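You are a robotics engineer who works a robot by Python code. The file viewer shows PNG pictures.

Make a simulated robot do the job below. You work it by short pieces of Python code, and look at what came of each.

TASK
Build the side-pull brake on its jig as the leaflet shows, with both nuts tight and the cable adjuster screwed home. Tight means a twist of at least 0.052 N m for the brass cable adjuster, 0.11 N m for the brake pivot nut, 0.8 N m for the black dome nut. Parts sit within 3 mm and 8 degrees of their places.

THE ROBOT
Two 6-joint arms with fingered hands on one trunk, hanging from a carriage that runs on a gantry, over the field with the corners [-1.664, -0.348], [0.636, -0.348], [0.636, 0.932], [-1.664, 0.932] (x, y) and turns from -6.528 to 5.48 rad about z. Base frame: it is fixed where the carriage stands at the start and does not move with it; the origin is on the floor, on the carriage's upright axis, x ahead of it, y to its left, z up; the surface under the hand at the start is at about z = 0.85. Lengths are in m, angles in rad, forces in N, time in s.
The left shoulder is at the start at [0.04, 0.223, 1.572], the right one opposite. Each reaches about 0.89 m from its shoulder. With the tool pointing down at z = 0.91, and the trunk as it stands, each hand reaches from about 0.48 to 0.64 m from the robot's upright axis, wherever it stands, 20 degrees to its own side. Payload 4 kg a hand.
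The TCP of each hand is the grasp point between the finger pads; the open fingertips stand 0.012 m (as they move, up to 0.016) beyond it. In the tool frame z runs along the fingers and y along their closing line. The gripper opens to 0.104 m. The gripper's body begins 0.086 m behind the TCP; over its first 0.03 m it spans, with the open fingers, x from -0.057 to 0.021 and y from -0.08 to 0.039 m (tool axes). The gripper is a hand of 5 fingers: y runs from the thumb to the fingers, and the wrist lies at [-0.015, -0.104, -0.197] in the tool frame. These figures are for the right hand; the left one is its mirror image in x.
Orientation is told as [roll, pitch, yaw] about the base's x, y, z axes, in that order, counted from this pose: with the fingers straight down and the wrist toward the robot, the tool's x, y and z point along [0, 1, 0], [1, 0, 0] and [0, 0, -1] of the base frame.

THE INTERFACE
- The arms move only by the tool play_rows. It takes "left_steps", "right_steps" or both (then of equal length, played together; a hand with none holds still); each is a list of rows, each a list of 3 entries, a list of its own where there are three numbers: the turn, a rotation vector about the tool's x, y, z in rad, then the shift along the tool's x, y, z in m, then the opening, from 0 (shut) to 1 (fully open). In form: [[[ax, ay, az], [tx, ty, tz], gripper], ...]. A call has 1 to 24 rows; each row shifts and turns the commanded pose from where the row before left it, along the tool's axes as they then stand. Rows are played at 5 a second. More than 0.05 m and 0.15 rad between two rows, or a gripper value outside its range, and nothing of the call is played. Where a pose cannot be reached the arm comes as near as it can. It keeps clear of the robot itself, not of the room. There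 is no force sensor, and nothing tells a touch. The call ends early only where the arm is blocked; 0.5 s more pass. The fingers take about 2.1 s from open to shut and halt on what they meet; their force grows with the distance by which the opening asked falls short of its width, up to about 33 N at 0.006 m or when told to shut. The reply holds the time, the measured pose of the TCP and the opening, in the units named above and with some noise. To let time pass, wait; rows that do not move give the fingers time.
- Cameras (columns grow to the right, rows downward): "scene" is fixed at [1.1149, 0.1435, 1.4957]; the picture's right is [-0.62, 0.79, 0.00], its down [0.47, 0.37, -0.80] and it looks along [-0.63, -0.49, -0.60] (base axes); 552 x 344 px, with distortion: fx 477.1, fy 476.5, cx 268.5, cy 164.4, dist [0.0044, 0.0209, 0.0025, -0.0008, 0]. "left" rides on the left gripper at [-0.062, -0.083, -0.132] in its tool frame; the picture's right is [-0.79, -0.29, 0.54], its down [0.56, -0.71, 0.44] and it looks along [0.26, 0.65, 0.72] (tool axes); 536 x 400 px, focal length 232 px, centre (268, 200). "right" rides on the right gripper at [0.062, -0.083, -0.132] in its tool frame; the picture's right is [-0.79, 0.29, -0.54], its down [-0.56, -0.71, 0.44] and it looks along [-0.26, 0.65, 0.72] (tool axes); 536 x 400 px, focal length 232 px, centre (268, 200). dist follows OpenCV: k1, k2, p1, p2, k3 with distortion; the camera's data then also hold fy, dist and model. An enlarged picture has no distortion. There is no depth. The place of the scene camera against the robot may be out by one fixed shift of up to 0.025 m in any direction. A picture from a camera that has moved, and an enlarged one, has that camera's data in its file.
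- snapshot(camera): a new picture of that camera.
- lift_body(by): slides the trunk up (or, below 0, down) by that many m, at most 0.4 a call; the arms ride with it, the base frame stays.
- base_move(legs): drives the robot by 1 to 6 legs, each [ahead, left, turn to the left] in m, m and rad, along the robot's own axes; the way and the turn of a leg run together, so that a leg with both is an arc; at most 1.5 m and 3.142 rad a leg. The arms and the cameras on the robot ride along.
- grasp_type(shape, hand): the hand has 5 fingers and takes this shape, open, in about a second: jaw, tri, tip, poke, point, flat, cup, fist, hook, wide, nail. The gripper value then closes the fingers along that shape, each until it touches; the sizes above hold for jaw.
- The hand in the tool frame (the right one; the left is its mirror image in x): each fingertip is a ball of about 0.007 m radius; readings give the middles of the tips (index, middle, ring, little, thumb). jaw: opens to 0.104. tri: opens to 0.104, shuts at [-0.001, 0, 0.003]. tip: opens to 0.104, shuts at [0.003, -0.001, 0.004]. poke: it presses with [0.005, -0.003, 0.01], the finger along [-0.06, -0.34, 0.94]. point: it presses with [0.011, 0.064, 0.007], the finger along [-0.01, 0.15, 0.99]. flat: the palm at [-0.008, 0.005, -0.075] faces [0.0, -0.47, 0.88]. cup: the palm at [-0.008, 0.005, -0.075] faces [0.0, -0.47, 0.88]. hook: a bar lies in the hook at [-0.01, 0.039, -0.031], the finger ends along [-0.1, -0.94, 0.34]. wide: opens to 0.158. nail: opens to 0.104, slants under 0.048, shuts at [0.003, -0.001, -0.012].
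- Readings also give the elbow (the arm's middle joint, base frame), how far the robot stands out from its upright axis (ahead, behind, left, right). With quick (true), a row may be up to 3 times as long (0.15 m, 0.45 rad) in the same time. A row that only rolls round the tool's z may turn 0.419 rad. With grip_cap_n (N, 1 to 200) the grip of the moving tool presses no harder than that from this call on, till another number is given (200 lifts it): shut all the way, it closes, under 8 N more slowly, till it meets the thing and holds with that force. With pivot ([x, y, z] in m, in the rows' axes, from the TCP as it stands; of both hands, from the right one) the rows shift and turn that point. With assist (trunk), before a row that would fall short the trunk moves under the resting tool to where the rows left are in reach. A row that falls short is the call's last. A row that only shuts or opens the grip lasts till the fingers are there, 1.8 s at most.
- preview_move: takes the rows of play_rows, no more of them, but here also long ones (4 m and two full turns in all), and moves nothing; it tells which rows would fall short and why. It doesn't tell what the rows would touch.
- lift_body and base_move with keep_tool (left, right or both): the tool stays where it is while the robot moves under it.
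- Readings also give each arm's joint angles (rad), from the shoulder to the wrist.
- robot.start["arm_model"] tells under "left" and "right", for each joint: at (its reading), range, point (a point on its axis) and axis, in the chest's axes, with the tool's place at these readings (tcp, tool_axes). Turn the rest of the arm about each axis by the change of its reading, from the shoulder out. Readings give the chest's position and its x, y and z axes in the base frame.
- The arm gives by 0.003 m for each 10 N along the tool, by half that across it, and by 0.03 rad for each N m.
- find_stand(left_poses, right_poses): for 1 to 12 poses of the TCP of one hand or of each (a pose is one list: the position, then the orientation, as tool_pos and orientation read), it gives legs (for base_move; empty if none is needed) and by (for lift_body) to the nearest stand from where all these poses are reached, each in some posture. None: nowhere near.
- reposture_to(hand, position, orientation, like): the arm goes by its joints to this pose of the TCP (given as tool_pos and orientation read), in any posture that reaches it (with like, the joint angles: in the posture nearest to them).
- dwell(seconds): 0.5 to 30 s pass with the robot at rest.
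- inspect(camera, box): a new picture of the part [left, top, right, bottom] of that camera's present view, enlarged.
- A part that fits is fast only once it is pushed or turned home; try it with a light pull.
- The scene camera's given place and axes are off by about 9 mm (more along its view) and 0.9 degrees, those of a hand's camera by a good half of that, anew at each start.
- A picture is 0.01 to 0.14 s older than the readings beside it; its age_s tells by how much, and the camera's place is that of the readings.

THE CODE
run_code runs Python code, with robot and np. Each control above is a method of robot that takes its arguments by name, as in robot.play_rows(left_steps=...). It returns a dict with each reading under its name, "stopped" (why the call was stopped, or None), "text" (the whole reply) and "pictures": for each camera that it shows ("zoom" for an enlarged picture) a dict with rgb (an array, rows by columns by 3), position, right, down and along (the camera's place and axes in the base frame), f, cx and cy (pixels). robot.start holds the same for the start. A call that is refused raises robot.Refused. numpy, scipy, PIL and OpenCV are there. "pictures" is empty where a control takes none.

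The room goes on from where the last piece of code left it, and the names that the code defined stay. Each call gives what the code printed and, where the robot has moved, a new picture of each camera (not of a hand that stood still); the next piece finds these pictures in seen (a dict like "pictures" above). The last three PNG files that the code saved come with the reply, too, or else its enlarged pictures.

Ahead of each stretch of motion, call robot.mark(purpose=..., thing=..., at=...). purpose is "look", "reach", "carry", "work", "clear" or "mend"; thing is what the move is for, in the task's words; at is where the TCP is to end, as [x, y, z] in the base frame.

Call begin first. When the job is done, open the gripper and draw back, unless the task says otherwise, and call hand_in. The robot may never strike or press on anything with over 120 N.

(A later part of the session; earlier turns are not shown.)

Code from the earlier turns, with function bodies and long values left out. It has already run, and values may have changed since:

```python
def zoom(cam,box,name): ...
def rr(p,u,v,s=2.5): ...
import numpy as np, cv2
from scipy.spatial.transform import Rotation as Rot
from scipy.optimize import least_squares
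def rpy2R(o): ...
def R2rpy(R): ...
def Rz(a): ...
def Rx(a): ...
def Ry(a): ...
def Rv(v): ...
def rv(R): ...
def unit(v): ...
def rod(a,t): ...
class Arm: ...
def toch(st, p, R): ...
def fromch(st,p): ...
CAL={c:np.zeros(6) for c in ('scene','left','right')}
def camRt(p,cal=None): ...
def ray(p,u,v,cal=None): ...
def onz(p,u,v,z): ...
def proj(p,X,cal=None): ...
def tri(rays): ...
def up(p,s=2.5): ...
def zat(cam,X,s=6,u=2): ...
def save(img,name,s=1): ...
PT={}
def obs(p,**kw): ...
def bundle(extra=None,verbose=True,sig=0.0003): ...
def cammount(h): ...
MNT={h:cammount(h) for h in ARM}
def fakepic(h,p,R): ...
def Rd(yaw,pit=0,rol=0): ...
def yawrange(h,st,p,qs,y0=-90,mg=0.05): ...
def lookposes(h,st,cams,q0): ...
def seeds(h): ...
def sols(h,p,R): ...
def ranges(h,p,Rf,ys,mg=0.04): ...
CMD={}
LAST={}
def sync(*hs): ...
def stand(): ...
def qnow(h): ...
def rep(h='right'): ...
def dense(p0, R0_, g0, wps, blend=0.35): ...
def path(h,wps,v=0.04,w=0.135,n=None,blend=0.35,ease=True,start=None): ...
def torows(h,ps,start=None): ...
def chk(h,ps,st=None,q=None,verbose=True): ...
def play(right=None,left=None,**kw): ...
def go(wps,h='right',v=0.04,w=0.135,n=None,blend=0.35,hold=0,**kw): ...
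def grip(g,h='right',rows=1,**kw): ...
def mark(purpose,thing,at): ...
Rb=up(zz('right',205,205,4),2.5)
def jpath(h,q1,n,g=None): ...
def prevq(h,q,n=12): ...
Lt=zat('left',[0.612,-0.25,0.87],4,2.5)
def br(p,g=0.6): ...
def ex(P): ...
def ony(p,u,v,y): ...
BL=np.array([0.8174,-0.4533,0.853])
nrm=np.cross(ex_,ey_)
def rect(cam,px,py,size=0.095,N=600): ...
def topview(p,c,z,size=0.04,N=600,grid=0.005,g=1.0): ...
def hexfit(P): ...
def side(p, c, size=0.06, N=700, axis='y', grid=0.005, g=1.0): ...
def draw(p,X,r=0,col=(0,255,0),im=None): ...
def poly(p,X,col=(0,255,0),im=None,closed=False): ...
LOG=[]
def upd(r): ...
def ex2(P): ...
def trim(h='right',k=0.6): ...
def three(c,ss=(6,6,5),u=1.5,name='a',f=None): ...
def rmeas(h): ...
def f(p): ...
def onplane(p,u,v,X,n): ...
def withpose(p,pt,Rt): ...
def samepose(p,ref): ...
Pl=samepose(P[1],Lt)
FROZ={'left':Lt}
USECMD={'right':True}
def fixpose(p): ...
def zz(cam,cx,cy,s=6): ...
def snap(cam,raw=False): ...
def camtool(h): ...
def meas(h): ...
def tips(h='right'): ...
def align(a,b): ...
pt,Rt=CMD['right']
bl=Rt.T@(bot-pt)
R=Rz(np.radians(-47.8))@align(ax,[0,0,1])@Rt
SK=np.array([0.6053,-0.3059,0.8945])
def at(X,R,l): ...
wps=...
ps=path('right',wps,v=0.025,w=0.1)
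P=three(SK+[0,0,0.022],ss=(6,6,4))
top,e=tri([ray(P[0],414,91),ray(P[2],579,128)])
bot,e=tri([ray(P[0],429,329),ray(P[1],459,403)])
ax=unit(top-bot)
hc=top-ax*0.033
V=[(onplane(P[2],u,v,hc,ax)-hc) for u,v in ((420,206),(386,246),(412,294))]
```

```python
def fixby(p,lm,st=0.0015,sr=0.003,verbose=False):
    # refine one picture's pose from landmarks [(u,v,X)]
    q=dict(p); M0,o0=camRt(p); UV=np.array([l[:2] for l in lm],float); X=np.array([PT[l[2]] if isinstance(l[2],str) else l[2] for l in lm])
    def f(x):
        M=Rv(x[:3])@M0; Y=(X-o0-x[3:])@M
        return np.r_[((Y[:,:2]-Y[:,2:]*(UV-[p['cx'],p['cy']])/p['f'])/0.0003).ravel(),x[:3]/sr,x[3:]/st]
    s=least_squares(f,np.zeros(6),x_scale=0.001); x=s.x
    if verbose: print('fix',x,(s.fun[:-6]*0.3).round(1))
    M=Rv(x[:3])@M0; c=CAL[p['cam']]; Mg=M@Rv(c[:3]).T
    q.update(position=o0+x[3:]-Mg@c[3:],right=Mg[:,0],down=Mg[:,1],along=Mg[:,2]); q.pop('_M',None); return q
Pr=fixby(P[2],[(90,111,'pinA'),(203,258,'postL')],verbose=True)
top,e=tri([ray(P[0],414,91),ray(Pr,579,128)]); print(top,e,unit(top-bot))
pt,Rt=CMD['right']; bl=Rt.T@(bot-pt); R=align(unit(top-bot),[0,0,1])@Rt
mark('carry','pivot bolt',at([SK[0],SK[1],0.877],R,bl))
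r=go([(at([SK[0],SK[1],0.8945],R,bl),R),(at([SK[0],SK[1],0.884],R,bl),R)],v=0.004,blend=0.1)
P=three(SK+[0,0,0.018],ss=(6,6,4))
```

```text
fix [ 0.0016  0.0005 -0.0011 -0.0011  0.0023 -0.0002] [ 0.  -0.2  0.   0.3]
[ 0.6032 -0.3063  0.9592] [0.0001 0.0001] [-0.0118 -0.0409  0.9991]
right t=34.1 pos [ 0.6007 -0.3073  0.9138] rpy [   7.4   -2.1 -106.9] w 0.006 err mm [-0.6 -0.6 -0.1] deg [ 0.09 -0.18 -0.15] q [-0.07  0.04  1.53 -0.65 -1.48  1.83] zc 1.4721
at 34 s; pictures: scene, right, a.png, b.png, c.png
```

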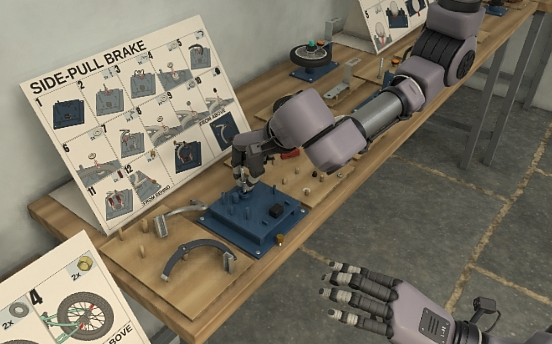

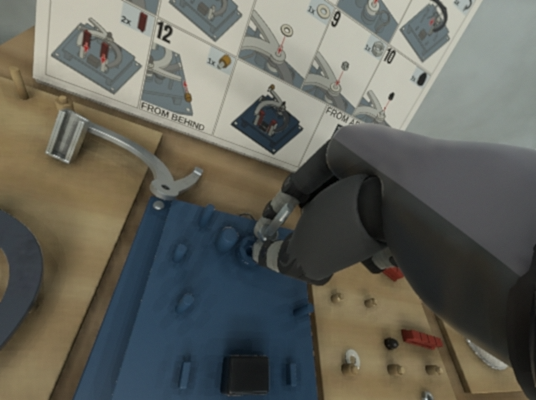

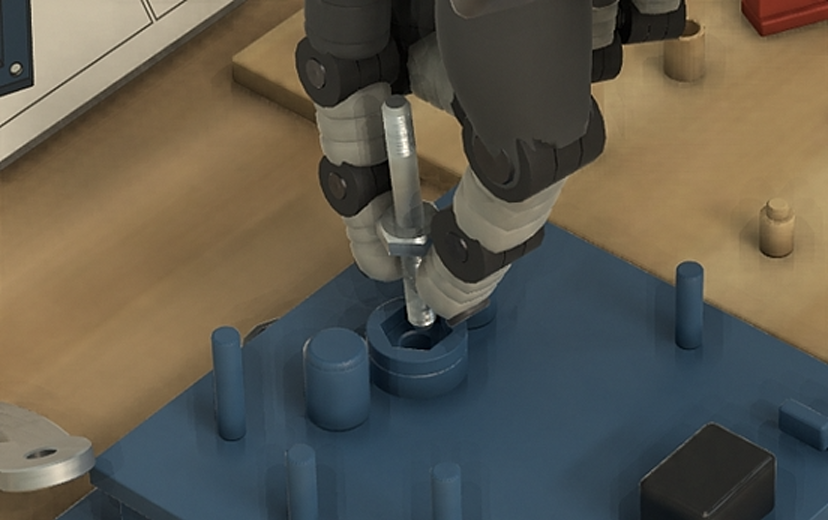

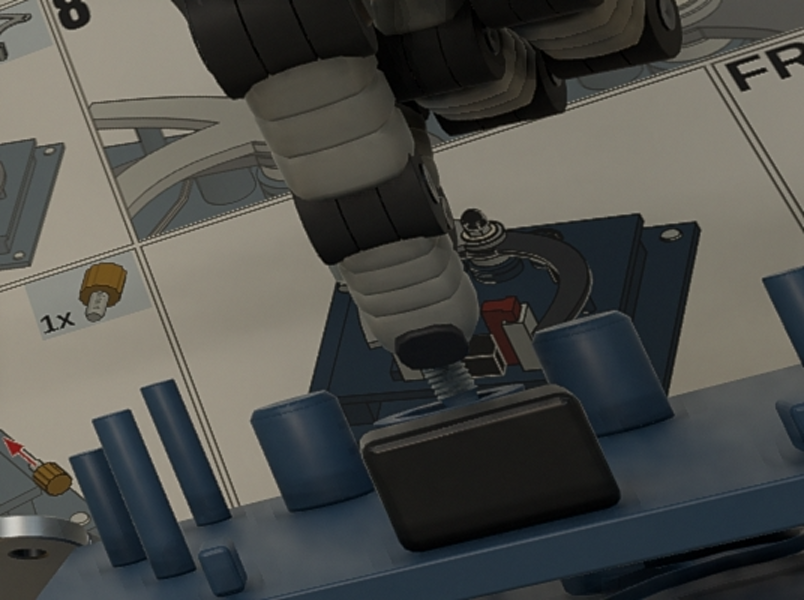

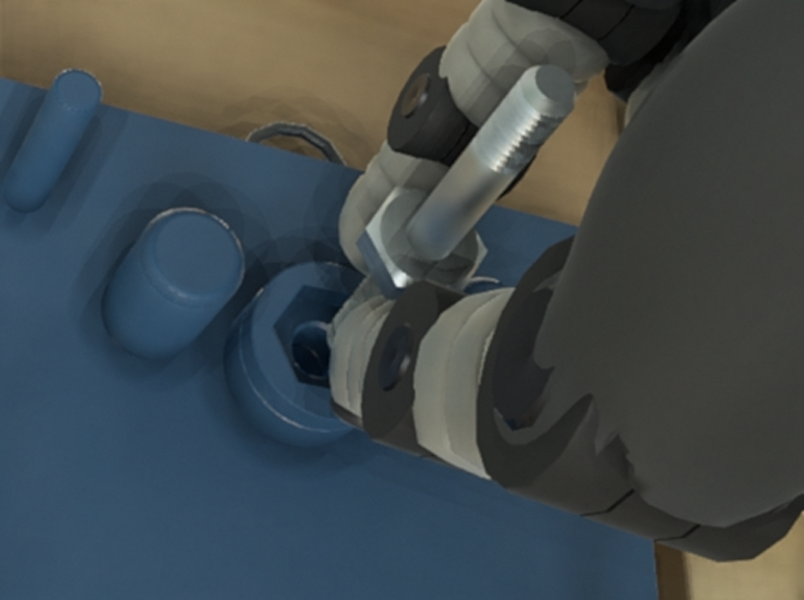

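```python
print(LAST['right_fingertips'])
Pr=fixby(P[2],[(77,90,'pinA'),(191,249,'postL')],verbose=True)
top,e=tri([ray(P[0],396,100),ray(Pr,554,90)]); print(top,e)
bot,e=tri([ray(P[0],423,321),ray(P[1],458,402)]); print(bot,e,unit(top-bot),np.linalg.norm(top-bot))
Q=[zat(c,SK,6,4) for c in ('scene','left','right')]
def crop(p,X,h=350):
    u,v=proj(p,X).round().astype(int); H,W=p['rgb'].shape[:2]
    u0=min(max(u-h,0),W-2*h); v0=min(max(v-h,0),H-2*h)
    q=dict(p); q['rgb']=np.ascontiguousarray(p['rgb'][v0:v0+2*h,u0:u0+2*h]); q['cx']=p['cx']-u0; q['cy']=p['cy']-v0; return q
Q=[crop(q,SK,300) for q in Q]
save(np.hstack([br(q,0.7) for q in Q]),'a')
```

```text
[[0.0074, 0.0069, 0.0041], [-0.0103, -0.0028, -0.0554], [-0.0274, -0.0056, -0.0625], [-0.042, -0.0082, -0.0682], [0.0001, -0.0105, 0.0022]]
fix [ 0.0013  0.0013 -0.0009 -0.0019  0.0023  0.0004] [-0.2 -0.2  0.3  0.3]
[ 0.6067 -0.3077  0.9543] [0.0003 0.0003]
[ 0.6037 -0.3055  0.8944] [0.0004 0.0004] [ 0.0504 -0.0353  0.9981] 0.059944507477726235
at 34 s; pictures: a.png
```

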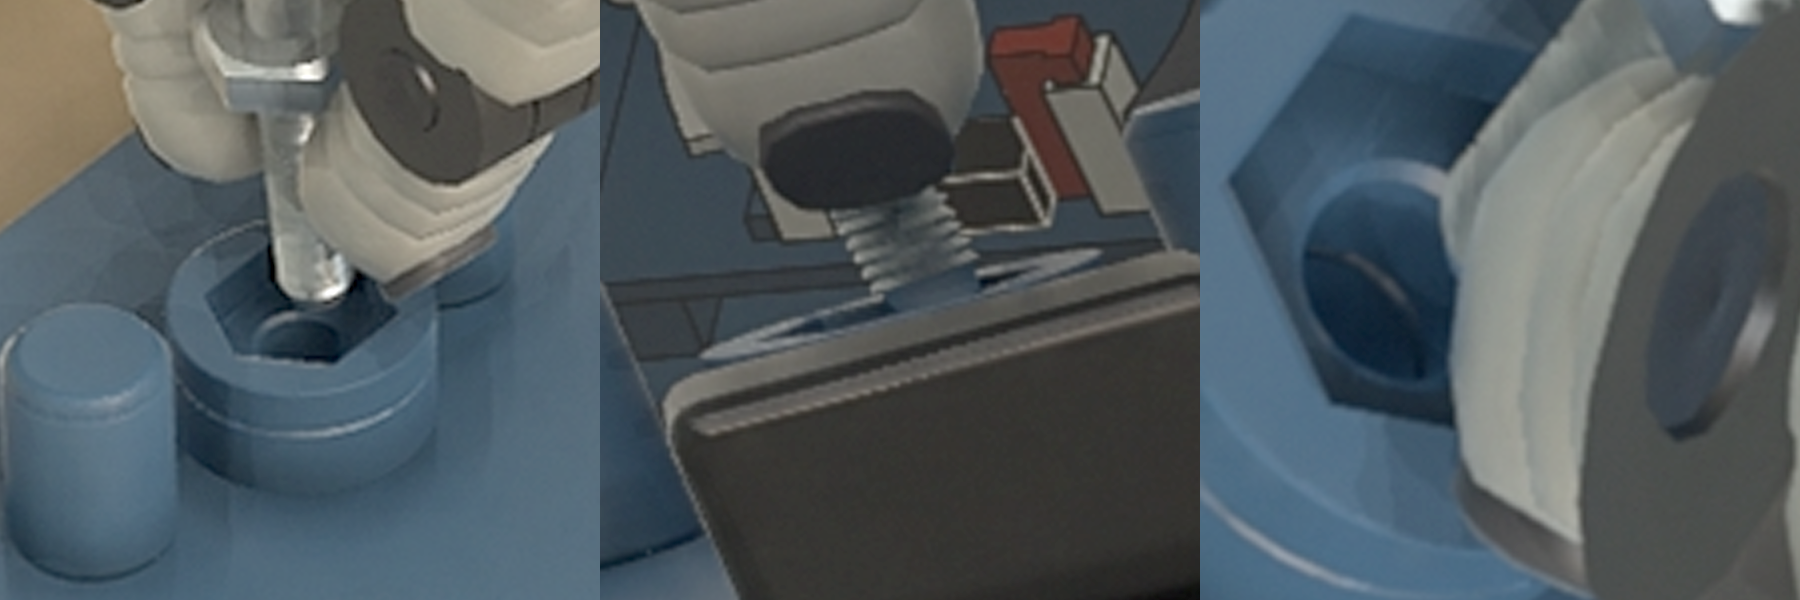

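```python
pt,Rt=CMD['right']
mark('mend','pivot bolt',pt+[0.0016,-0.0003,0.002])
r=go([(pt+[0,0,0.002],Rt),(pt+[0.0016,-0.0003,0.0025],Rt)],v=0.0015,blend=0.1)
def close3(X,h=300,u=4,g=0.7,cams=('scene','left','right'),name='a',f=None):
    Q=[crop(zat(c,X,6,u),X,h) for c in cams]
    ims=[br(q,g) for q in Q]
    if f: ims=[f(q,i) for q,i in zip(Q,ims)]
    save(np.hstack(ims),name); return Q
def ring(c,r,n=(0,0,1),N=48):
    n=unit(n); a=unit(np.cross(n,[0.31,0.9,0.2])); b=np.cross(n,a); t=np.linspace(0,2*np.pi,N)
    return np.array(c)+r*(np.cos(t)[:,None]*a+np.sin(t)[:,None]*b)
def f(q,im):
    poly(q,ring(SK,0.011),im=im); poly(q,[SK-[0,0,0.005],SK+[0,0,0.03]],(255,0,0),im); return im
Q=close3(SK+[0,0,0.004],f=f)
```

```text
right t=35.2 pos [ 0.6037 -0.3079  0.9157] rpy [   7.5   -2.1 -106.9] w 0.0091 err mm [ 0.8 -0.8 -0.6] deg [ 0.06 -0.23 -0.14] q [-0.07  0.04  1.54 -0.65 -1.48  1.83] zc 1.4721
at 35 s; pictures: scene, right, a.png
```

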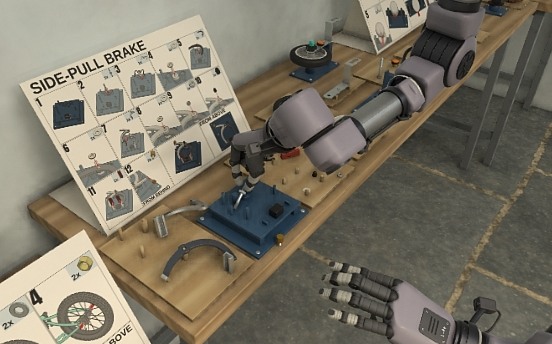

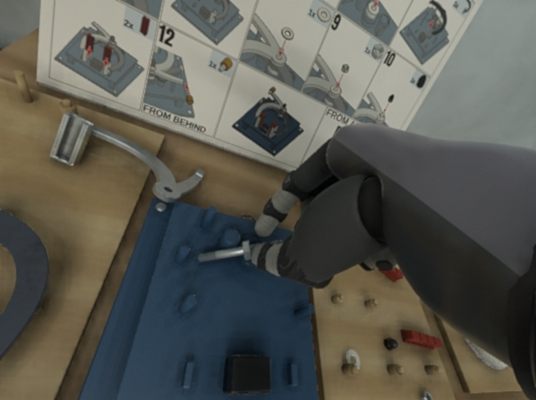

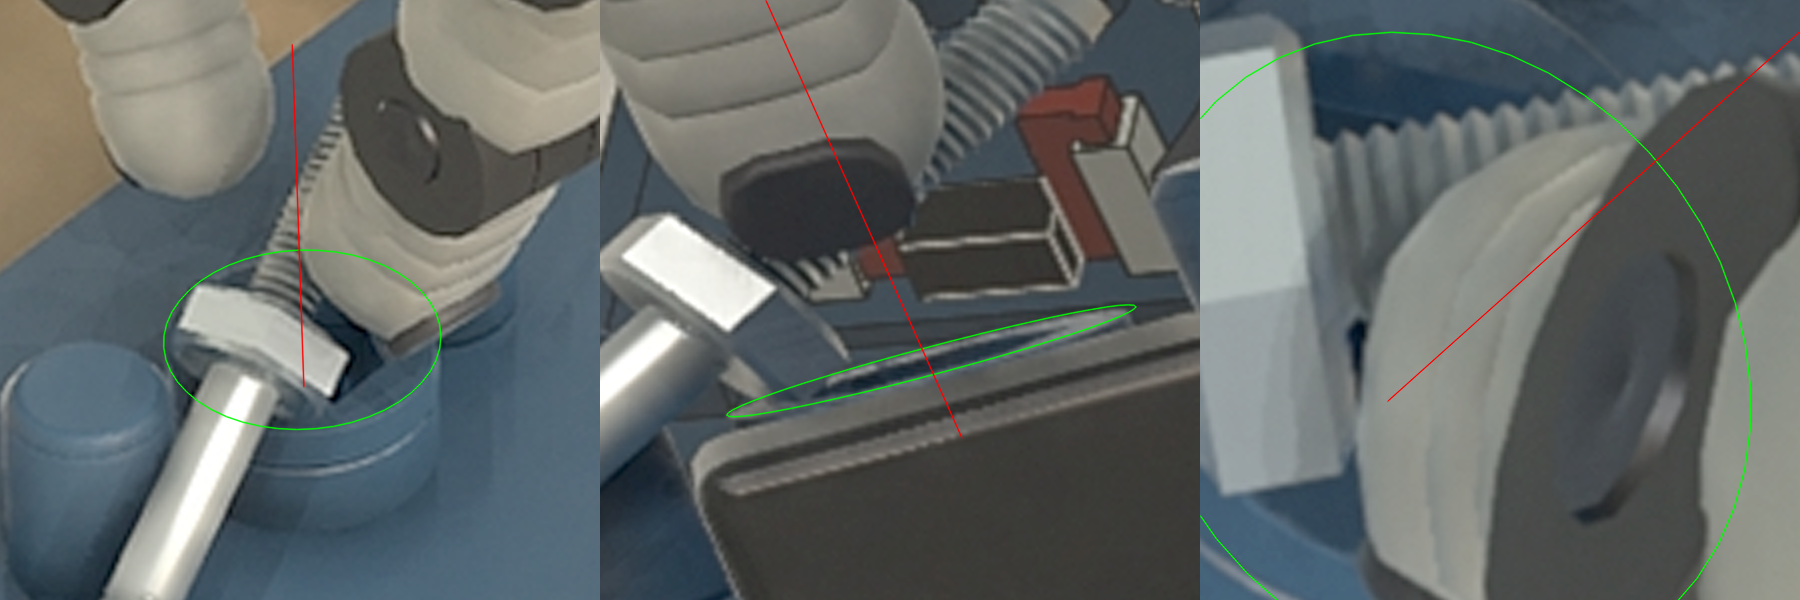

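```python
print(LAST['right_fingertips'])
P=three(SK+[0.012,0.005,0.0],ss=(6,6,4),u=2)
```

```text
[[0.0059, 0.0101, 0.0043], [-0.0101, -0.0046, -0.0472], [-0.0269, -0.0066, -0.0547], [-0.0416, -0.0087, -0.0619], [0.0002, -0.0127, 0.0029]]
at 35 s; pictures: a.png, b.png, c.png
```

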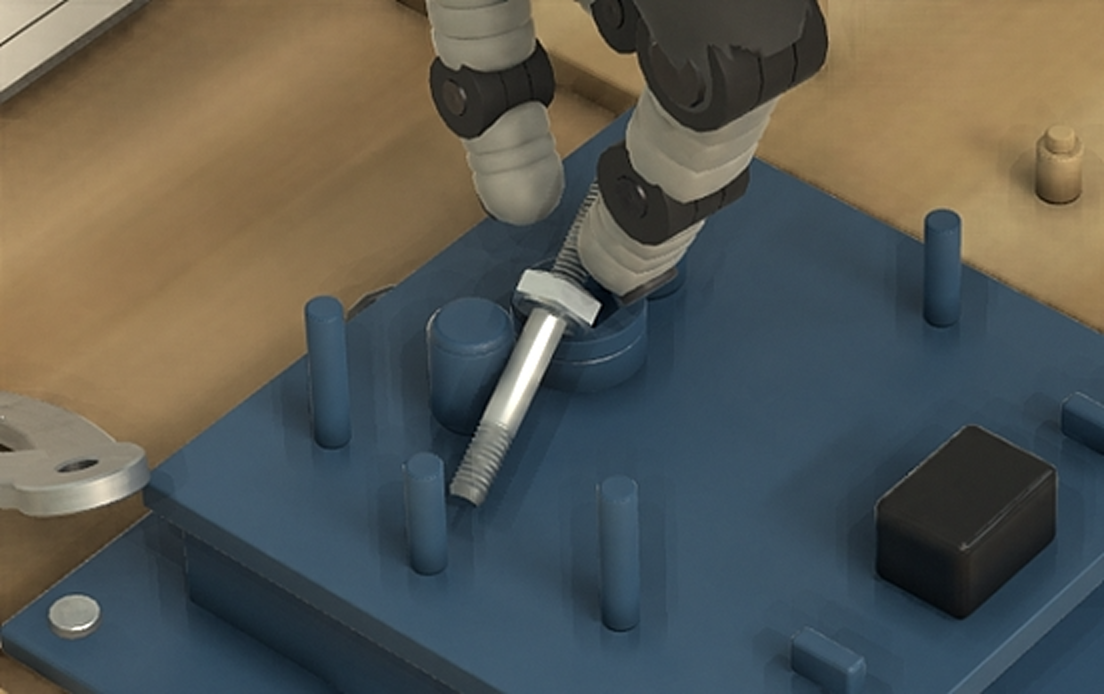

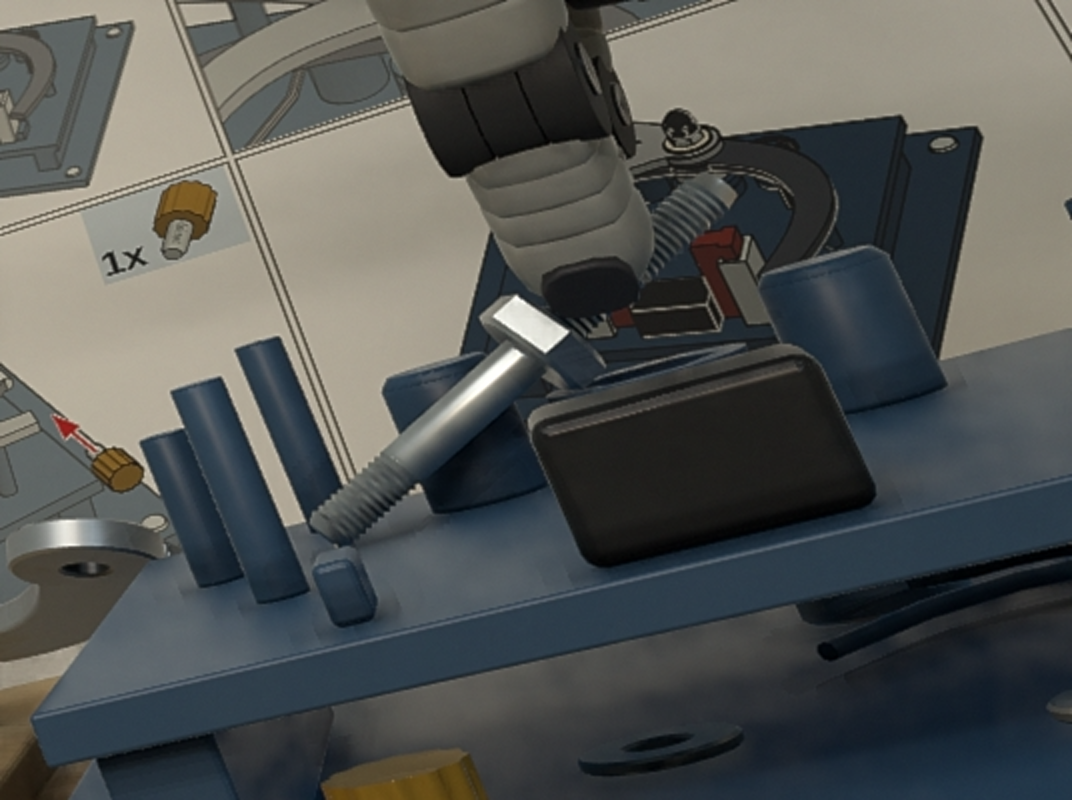

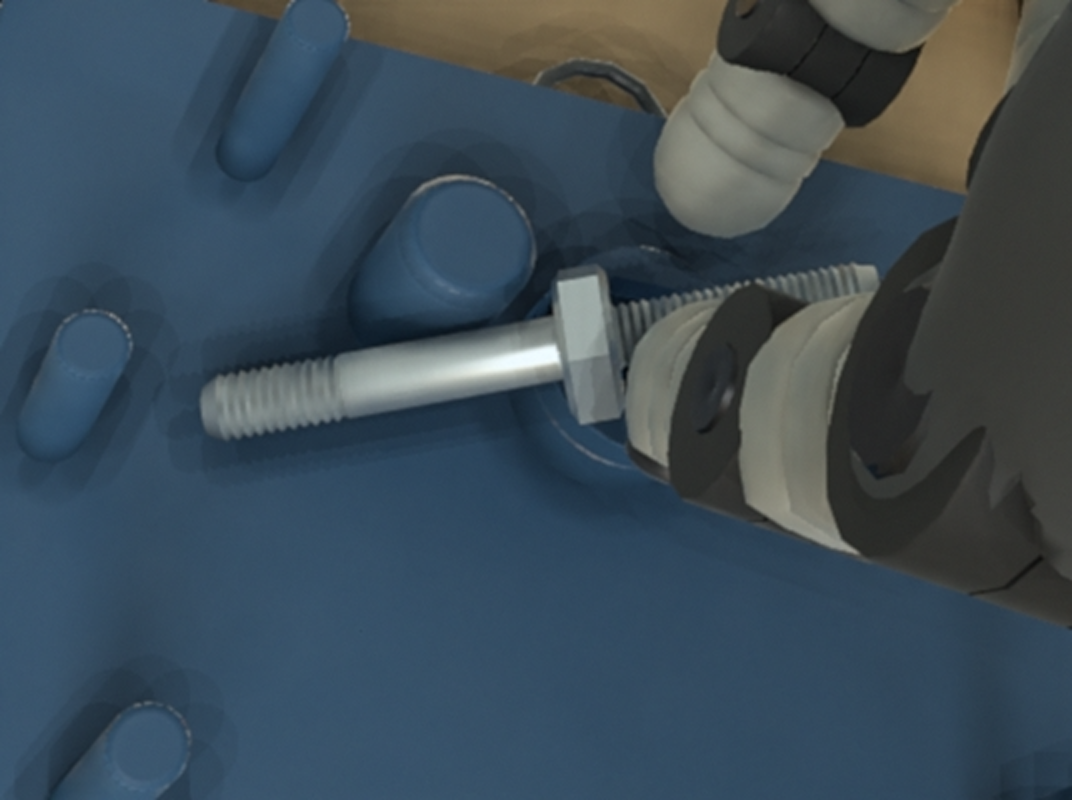

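```python
Pr=fixby(P[2],[(318,22,'pinA'),(474,234,'postL'),(94,342,'pinB'),(150,741,'pinC')],verbose=True)
print(tri([ray(P[0],462,497),ray(P[1],318,528),ray(Pr,204,409)]))
print(tri([ray(P[1],729,187),ray(Pr,877,285)]))
top=tri([ray(P[0],462,497),ray(P[1],318,528),ray(Pr,204,409)])[0]; bot=tri([ray(P[1],729,187),ray(Pr,877,285)])[0]
ax=unit(top-bot); print(ax,np.linalg.norm(top-bot),np.degrees(np.arctan2(ax[1],ax[0])),np.degrees(np.arcsin(ax[2])))
def hexlines(c,ax,roll,rc=0.0075,h=0.005):
    e1=unit(np.cross([0,0,1],ax)) if abs(ax[2])<0.95 else unit(np.array([1,0,0])-ax*ax[0]); e2=np.cross(ax,e1)
    a=np.radians(roll+60*np.arange(7)); V=rc*(np.cos(a)[:,None]*e1+np.sin(a)[:,None]*e2)
    L=[c+V+ax*h/2,c+V-ax*h/2]+[np.array([c+v+ax*h/2,c+v-ax*h/2]) for v in V[:6]]
    return L
hc=top-ax*0.0348; print(hc)
Q=[crop(q,hc,130) for q in (P[0],P[1],Pr)]; Q=[up(q,2) for q in Q]
rows=[]
for roll in (0,30):
    ims=[]
    for q in Q:
        im=br(q,0.8).copy()
        for L in hexlines(hc,ax,roll): poly(q,L,im=im)
        ims.append(im)
    rows.append(np.hstack(ims))
save(np.vstack(rows),'a')
```

```text
fix [ 0.001   0.0007 -0.0015 -0.0007  0.0029  0.0003] [ 0.2 -0.1  0.  -0.   0.1  0.1 -0.3  0.1]
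(array([ 0.6451, -0.2949,  0.8864]), array([0.0005, 0.0004, 0.0004]))
(array([ 0.5895, -0.3078,  0.9128]), array([0., 0.]))
[ 0.884   0.2051 -0.4202] 0.06290076472922738 13.065860236954798 -24.844838763137925
[ 0.6144 -0.302   0.901 ]
at 35 s; pictures: a.png
```

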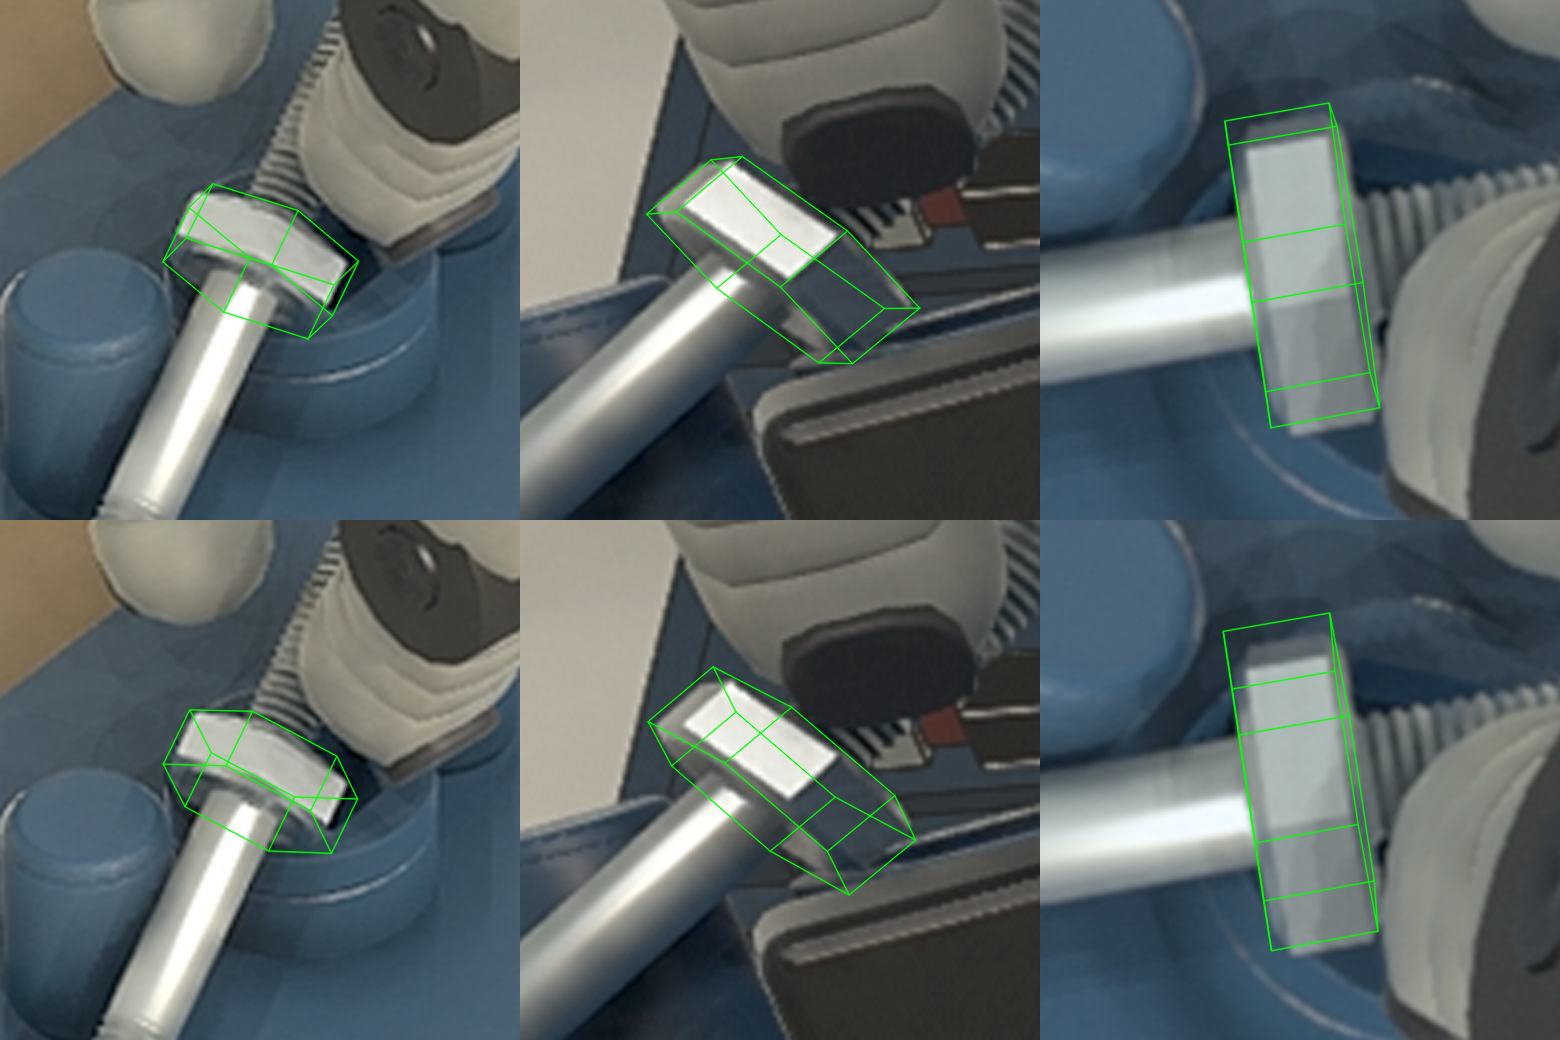

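```python
def handpts(w,h='right'):
    # spheres (x,y,z,r) of the tip pinch in the tool frame; w = commanded width
    yi=0.0065+w*0.49; yt=-0.0075-w*0.5; k=np.clip(w/0.06,0,1)
    P0=np.array([0.006+w*0.05,yi,0.004]); P1=P0+0.018*unit([0.05,0.62-0.3*k,-0.80]); P2=P1+0.023*unit([0.05,0.48-0.35*k,-0.88]); P3=np.array([0.011,0.030,-0.075])
    T0=np.array([0,yt,0.003]); T1=T0+0.019*unit([0,-0.33+0.4*k,-0.95]); T2=T1+0.033*unit([0,-0.28+0.4*k,-0.97]); T3=np.array([0.005,-0.035,-0.10])
    S=[]
    def cap(a,b,ra,rb,n=5):
        for t in np.linspace(0,1,n): S.append(np.r_[np.array(a)+(np.array(b)-np.array(a))*t,ra+(rb-ra)*t])
    cap(P0,P1,0.0063,0.008);cap(P1,P2,0.008,0.009);cap(P2,P3,0.009,0.011)
    cap(T0,T1,0.0077,0.0095);cap(T1,T2,0.0095,0.012);cap(T2,T3,0.012,0.018)
    for x,dz in ((-0.010,0),(-0.029,-0.004),(-0.048,-0.012)):
        cap((x,0.030,-0.075+dz*0.5),(x,0.026,-0.028+dz),0.010,0.009,4);cap((x,0.026,-0.028+dz),(x+0.002,-0.002,-0.032+dz),0.009,0.008,3);cap((x+0.002,-0.002,-0.032+dz),(x+0.003,-0.005,-0.052+dz),0.008,0.007,2)
    cap((-0.04,0.0,-0.10),(-0.035,-0.04,-0.135),0.018,0.02,3);cap((0.005,0.0,-0.10),(0.0,-0.04,-0.135),0.018,0.02,3)
    cap((-0.015,-0.06,-0.15),(-0.015,-0.104,-0.197),0.035,0.05,3)
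    cap((0.062,-0.083,-0.132),(0.070,-0.103,-0.154),0.02,0.022,2)
    S=np.array(S)
    if h=='left': S[:,0]*=-1
    return S
def dcyl(X,c,r,ztop):
    dr=np.linalg.norm(X[:,:2]-np.array(c)[:2],axis=1)-r; dz=X[:,2]-ztop
    return np.where((dr>0)&(dz>0),np.hypot(dr,dz),np.maximum(dr,dz))
def dbox(X,lo,hi):
    d=np.maximum(np.array(lo)-X,X-np.array(hi)); return np.linalg.norm(np.maximum(d,0),axis=1)+np.minimum(d.max(1),0)
print({k:PT[k] for k in ('pinA','pinB','pinC','pinD','postL','postR','topFL','topFR','topBL','topBR','adjtop','silhole','darkhole','ring','brdFL')})
ZT=0.8827
OB={k:(lambda X,k=k,r=r:dcyl(X,PT[k],r,PT[k][2])) for k,r in (('pinA',.003),('pinB',.003),('pinC',.003),('pinD',.003),('postL',.007),('postR',.007))}
OB['boss']=lambda X:dcyl(X,SK,0.011,SK[2])
OB['plate']=lambda X:dbox(X,(0.55,-0.3395,0.8775),(0.671,-0.212,ZT))
OB['base']=lambda X:dbox(X,(0.537,-0.354,0.8),(0.689,-0.2015,0.857))
OB['rails']=lambda X:np.minimum(dbox(X,(0.5545,-0.336,0.85),(0.566,-0.216,0.88)),dbox(X,(0.6555,-0.336,0.85),(0.667,-0.216,0.88)))
OB['block']=lambda X:dbox(X,(0.592,-0.243,0.88),(0.620,-0.222,0.899))
OB['table']=lambda X:dbox(X,(-1,-0.7,0.81),(0.86,-0.175,0.85))
OB['boards']=lambda X:np.minimum(dbox(X,(0.37,-0.43,0.84),(0.526,-0.2,0.8573)),dbox(X,(0.70,-0.44,0.84),(0.85,-0.2,0.8573)))
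OB['adj']=lambda X:dcyl(X,PT['adjtop'],0.0065,0.8732)
OB['leaflet']=lambda X:np.where((X[:,2]<1.17)&(X[:,0]>0.36)&(X[:,0]<0.87),(X-BL)@(nrm*np.sign(nrm[1])),1)
OB['silver']=lambda X:np.minimum(dcyl(X,PT['silhole'],0.012,0.894),dbox(X,(0.69,-0.42,0.85),(0.78,-0.37,0.90)))
OB['dark']=lambda X:dbox(X,(0.71,-0.31,0.85),(0.82,-0.21,0.90))
def clear(p,R,w=0.012,S=None,skip=(),n=4):
    S=handpts(w) if S is None else S; X=p+S[:,:3]@R.T
    d=sorted((round(float((f(X)-S[:,3]).min()*1000),1),k,int((f(X)-S[:,3]).argmin())) for k,f in OB.items() if k not in skip)
    return d[:n]
# check the model against the present pictures
S=handpts(0.008); X=CMD['right'][0]+S[:,:3]@CMD['right'][1].T
ims=[]
for cam,s in (('scene',2.6),('left',1.6)):
    z=zat(cam,CMD['right'][0]+[0,0.04,0.08],s,1.6); im=z['rgb'].copy()
    for x,r_ in zip(X,S[:,3]): draw(z,x,r_,im=im)
    ims.append(im)
save(ims[0],'a');save(ims[1],'b')
BT,BB=top.copy(),bot.copy(); bx=unit(BT-BB)
def pinchpose(c,azi,alpha,off):
    # azi: azimuth of tool +x; alpha: index side down
    R=Rd(azi-90); R=R@Ry(np.radians(-alpha))
    return c-R@off,R
for s in (0.006,0.009,0.012):
  for al in (25,35,45,55):
    for da in (-12,0,12):
        c=BT-bx*s+[0,0,0.0015]; p,R=pinchpose(c,13+da,al,np.array([0.003,-0.0005,0.0035]))
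        print(s,al,da,R[:,0].round(2),clear(p,R,0.012))
```

```text
{'pinA': array([ 0.6452, -0.3227,  0.91  ]), 'pinB': array([ 0.6571, -0.2916,  0.9031]), 'pinC': array([ 0.6483, -0.2608,  0.9098]), 'pinD': array([ 0.5627, -0.2659,  0.9029]), 'postL': array([ 0.6261, -0.3097,  0.9016]), 'postR': array([ 0.5845, -0.3099,  0.9015]), 'topFL': array([ 0.6712, -0.2117,  0.8827]), 'topFR': array([ 0.5501, -0.2125,  0.8826]), 'topBL': array([ 0.6703, -0.3396,  0.8827]), 'topBR': array([ 0.5498, -0.3392,  0.8828]), 'adjtop': array([ 0.6387, -0.1936,  0.873 ]), 'silhole': array([ 0.6781, -0.3452,  0.8888]), 'darkhole': array([ 0.7701, -0.2981,  0.8834]), 'ring': array([ 0.5056, -0.4063,  0.8756]), 'brdFL': array([ 0.5255, -0.2014,  0.8574])}
0.006 25 -12 [ 0.91  0.02 -0.42] [(-4.7, 'pinA', 4), (-0.6, 'plate', 0), (3.7, 'postL', 0), (4.0, 'pinC', 21)]
0.006 25 0 [ 0.88  0.2  -0.42] [(-0.6, 'plate', 0), (0.6, 'pinA', 4), (3.4, 'pinC', 21), (6.4, 'postL', 0)]
0.006 25 12 [ 0.82  0.38 -0.42] [(-0.6, 'plate', 0), (4.8, 'pinC', 21), (4.9, 'rails', 0), (5.2, 'pinA', 3)]
0.006 35 -12 [ 0.82  0.01 -0.57] [(-3.2, 'pinA', 4), (-1.1, 'plate', 0), (3.3, 'postL', 0), (3.7, 'pinC', 21)]
0.006 35 0 [ 0.8   0.18 -0.57] [(-1.1, 'plate', 0), (1.2, 'pinC', 21), (1.6, 'pinA', 3), (6.0, 'postL', 0)]
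0.006 35 12 [ 0.74  0.35 -0.57] [(-1.1, 'plate', 0), (0.9, 'pinC', 21), (4.8, 'rails', 0), (5.8, 'pinA', 2)]
0.006 45 -12 [ 0.71  0.01 -0.71] [(-2.3, 'pinA', 3), (-1.5, 'plate', 0), (2.8, 'pinB', 19), (2.8, 'postL', 0)]
0.006 45 0 [ 0.69  0.16 -0.71] [(-1.5, 'plate', 0), (0.1, 'pinC', 21), (2.3, 'pinA', 2), (5.5, 'postL', 0)]
0.006 45 12 [ 0.64  0.3  -0.71] [(-2.4, 'pinC', 21), (-1.5, 'plate', 0), (4.2, 'rails', 1), (6.0, 'pinA', 1)]
0.006 55 -12 [ 0.57  0.01 -0.82] [(-1.9, 'pinA', 3), (-1.8, 'plate', 0), (-0.2, 'dark', 66), (1.6, 'pinB', 19)]
0.006 55 0 [ 0.56  0.13 -0.82] [(-1.8, 'plate', 0), (0.6, 'pinC', 21), (2.4, 'pinA', 2), (4.5, 'rails', 2)]
0.006 55 12 [ 0.52  0.24 -0.82] [(-4.4, 'pinC', 22), (-1.8, 'plate', 0), (3.5, 'rails', 1), (5.9, 'pinA', 1)]
0.009 25 -12 [ 0.91  0.02 -0.42] [(-7.1, 'pinA', 4), (0.7, 'plate', 0), (1.0, 'postL', 0), (5.3, 'pinC', 21)]
0.009 25 0 [ 0.88  0.2  -0.42] [(-2.0, 'pinA', 4), (0.7, 'plate', 0), (3.7, 'postL', 0), (5.4, 'pinC', 21)]
0.009 25 12 [ 0.82  0.38 -0.42] [(0.7, 'plate', 0), (3.0, 'pinA', 3), (6.1, 'postL', 0), (7.2, 'pinC', 21)]
0.009 35 -12 [ 0.82  0.01 -0.57] [(-5.8, 'pinA', 4), (0.2, 'plate', 0), (0.6, 'postL', 0), (4.3, 'pinC', 21)]
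0.009 35 0 [ 0.8   0.18 -0.57] [(-0.6, 'pinA', 3), (0.2, 'plate', 0), (2.5, 'pinC', 21), (3.3, 'postL', 0)]
0.009 35 12 [ 0.74  0.35 -0.57] [(0.2, 'plate', 0), (3.0, 'pinC', 21), (4.0, 'pinA', 2), (5.8, 'postL', 0)]
0.009 45 -12 [ 0.71  0.01 -0.71] [(-4.6, 'pinA', 4), (-0.2, 'plate', 0), (0.2, 'postL', 0), (3.9, 'pinB', 19)]
0.009 45 0 [ 0.69  0.16 -0.71] [(-0.2, 'plate', 0), (0.1, 'pinA', 3), (0.5, 'pinC', 21), (2.8, 'postL', 0)]
0.009 45 12 [ 0.64  0.3  -0.71] [(-1.1, 'pinC', 22), (-0.2, 'plate', 0), (4.3, 'pinA', 2), (5.3, 'postL', 0)]
0.009 55 -12 [ 0.57  0.01 -0.82] [(-4.0, 'pinA', 3), (-0.6, 'plate', 0), (-0.4, 'postL', 0), (1.0, 'dark', 66)]
0.009 55 0 [ 0.56  0.13 -0.82] [(-0.6, 'plate', 0), (-0.0, 'pinC', 21), (0.6, 'pinA', 3), (2.3, 'postL', 0)]
0.009 55 12 [ 0.52  0.24 -0.82] [(-4.8, 'pinC', 22), (-0.6, 'plate', 0), (4.5, 'pinA', 2), (4.8, 'postL', 0)]
0.012 25 -12 [ 0.91  0.02 -0.42] [(-8.9, 'pinA', 6), (-1.6, 'postL', 0), (1.9, 'plate', 0), (7.0, 'pinC', 21)]
0.012 25 0 [ 0.88  0.2  -0.42] [(-4.3, 'pinA', 4), (1.0, 'postL', 0), (1.9, 'plate', 0), (7.6, 'pinC', 21)]
0.012 25 12 [ 0.82  0.38 -0.42] [(1.0, 'pinA', 4), (1.9, 'plate', 0), (3.4, 'postL', 0), (9.7, 'pinC', 21)]
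0.012 35 -12 [ 0.82  0.01 -0.57] [(-8.1, 'pinA', 4), (-2.0, 'postL', 0), (1.4, 'plate', 0), (5.4, 'pinC', 21)]
0.012 35 0 [ 0.8   0.18 -0.57] [(-2.8, 'pinA', 4), (0.6, 'postL', 0), (1.4, 'plate', 0), (4.2, 'pinC', 21)]
0.012 35 12 [ 0.74  0.35 -0.57] [(1.4, 'plate', 0), (2.1, 'pinA', 3), (3.1, 'postL', 0), (5.3, 'pinC', 21)]
0.012 45 -12 [ 0.71  0.01 -0.71] [(-7.2, 'pinA', 4), (-2.5, 'postL', 0), (1.0, 'plate', 0), (4.5, 'pinC', 21)]
0.012 45 0 [ 0.69  0.16 -0.71] [(-1.9, 'pinA', 3), (0.1, 'postL', 0), (1.0, 'plate', 0), (1.5, 'pinC', 21)]
0.012 45 12 [ 0.64  0.3  -0.71] [(0.5, 'pinC', 22), (1.0, 'plate', 0), (2.6, 'postL', 0), (2.7, 'pinA', 2)]
0.012 55 -12 [ 0.57  0.01 -0.82] [(-6.3, 'pinA', 4), (-3.0, 'postL', 0), (0.7, 'plate', 0), (2.3, 'dark', 66)]
0.012 55 0 [ 0.56  0.13 -0.82] [(-1.5, 'pinA', 3), (-0.4, 'postL', 0), (0.0, 'pinC', 21), (0.7, 'plate', 0)]
0.012 55 12 [ 0.52  0.24 -0.82] [(-4.2, 'pinC', 22), (0.7, 'plate', 0), (2.1, 'postL', 0), (2.9, 'pinA', 2)]
at 35 s; pictures: a.png, b.png
```

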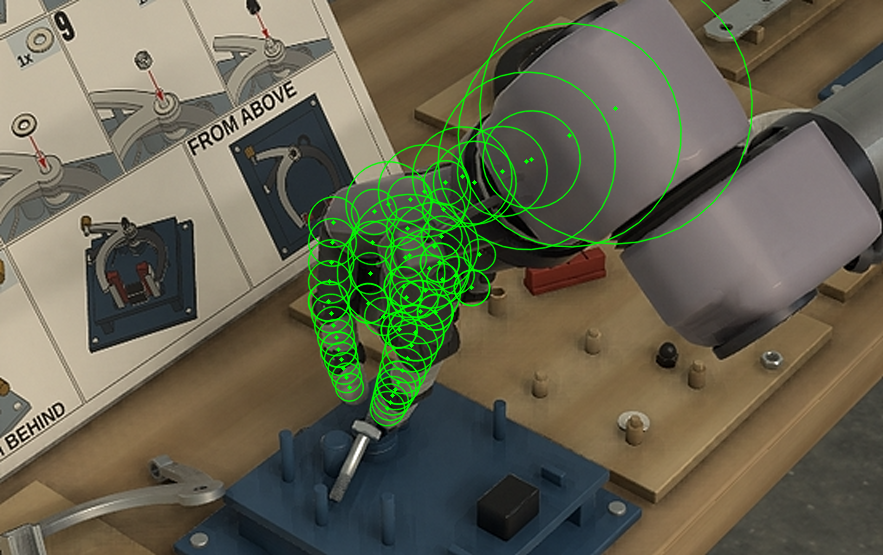

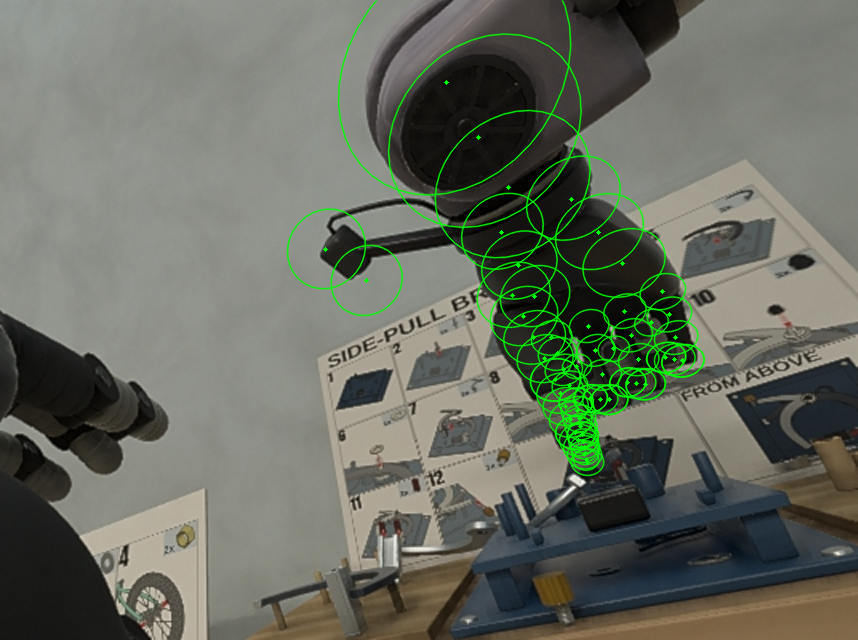

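```python
e1=unit(np.cross([0,0,1],bx))
c=BT-bx*0.012+[0,0,0.001]+e1*0.001; OFF=np.array([0.003,-0.0005,0.0035])
pk,Rk=pinchpose(c,13+8,35,OFF)
pf,Rf=pinchpose(SK+[0,0,0.045],29,-80,OFF)
print(clear(pk,Rk,0.014),clear(pf,Rf,0.004))
p0,R0_=CMD['right']
wps=[(p0+[0,0.001,0.018],R0_,0.13),(pk-Rk[:,2]*0.035,Rk,0.14),(pk-Rk[:,2]*0.012,Rk,0.14)]
ps=path('right',wps,v=0.02,w=0.12); o=chk('right',ps); print(min(clear(p,R,0.014)[0] for p,R,g in ps))
ps2=path('right',[(pk+[0,0,0.04],Rk),(pf+[0,0,0.02],Rf),(pf,Rf)],start=ps[-1]); chk('right',ps2,q=o[3])
print(robot.preview_move(right_steps=torows('right',ps[::2]+ps2[::2]))['text'][:150])
mark('mend','pivot bolt',pk)
play(right=ps)
T=tips()[[0,4]]; print(T)
P=three(c+[0,0,0.005],ss=(6,6,4),f=lambda p:draw(p,T,0.0065))
```

```text
[(0.8, 'pinA', 3), (0.9, 'plate', 0), (2.5, 'postL', 0), (3.6, 'pinC', 21)] [(7.3, 'plate', 53), (10.9, 'rails', 53), (15.3, 'postR', 45), (30.7, 'boss', 44)]
right rows 12 maxerr 0.0000 margin 0.13 maxdq 0.11 min|q6| 1.51 qend [ 0.23 -0.03  1.07 -0.88 -1.51  1.01]
(5.1, 'pinB', 0)
right rows 18 maxerr 0.0468 margin 0.14 maxdq 1.71 min|q6| 0.06 qend [-0.41  0.35  1.26  0.17  0.57  1.66]
right hand would fall short: row 14, 15 (row 14: the arm can't take that pose from this posture; short by 0.006 m and 0.297 rad; another posture of th
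right t=38.2 pos [ 0.6386 -0.2949  0.9073] rpy [-34.9   0.1 -69. ] w 0.016 err mm [-1.9 -0.4  0.4] deg [ 0.11 -0.11  0.03] q [ 0.22 -0.03  1.08 -0.88 -1.51  1.01] zc 1.4721
[[ 0.6492 -0.3068  0.899 ]
 [ 0.6337 -0.281   0.905 ]]
at 38 s; pictures: scene, right, a.png, b.png, c.png
```

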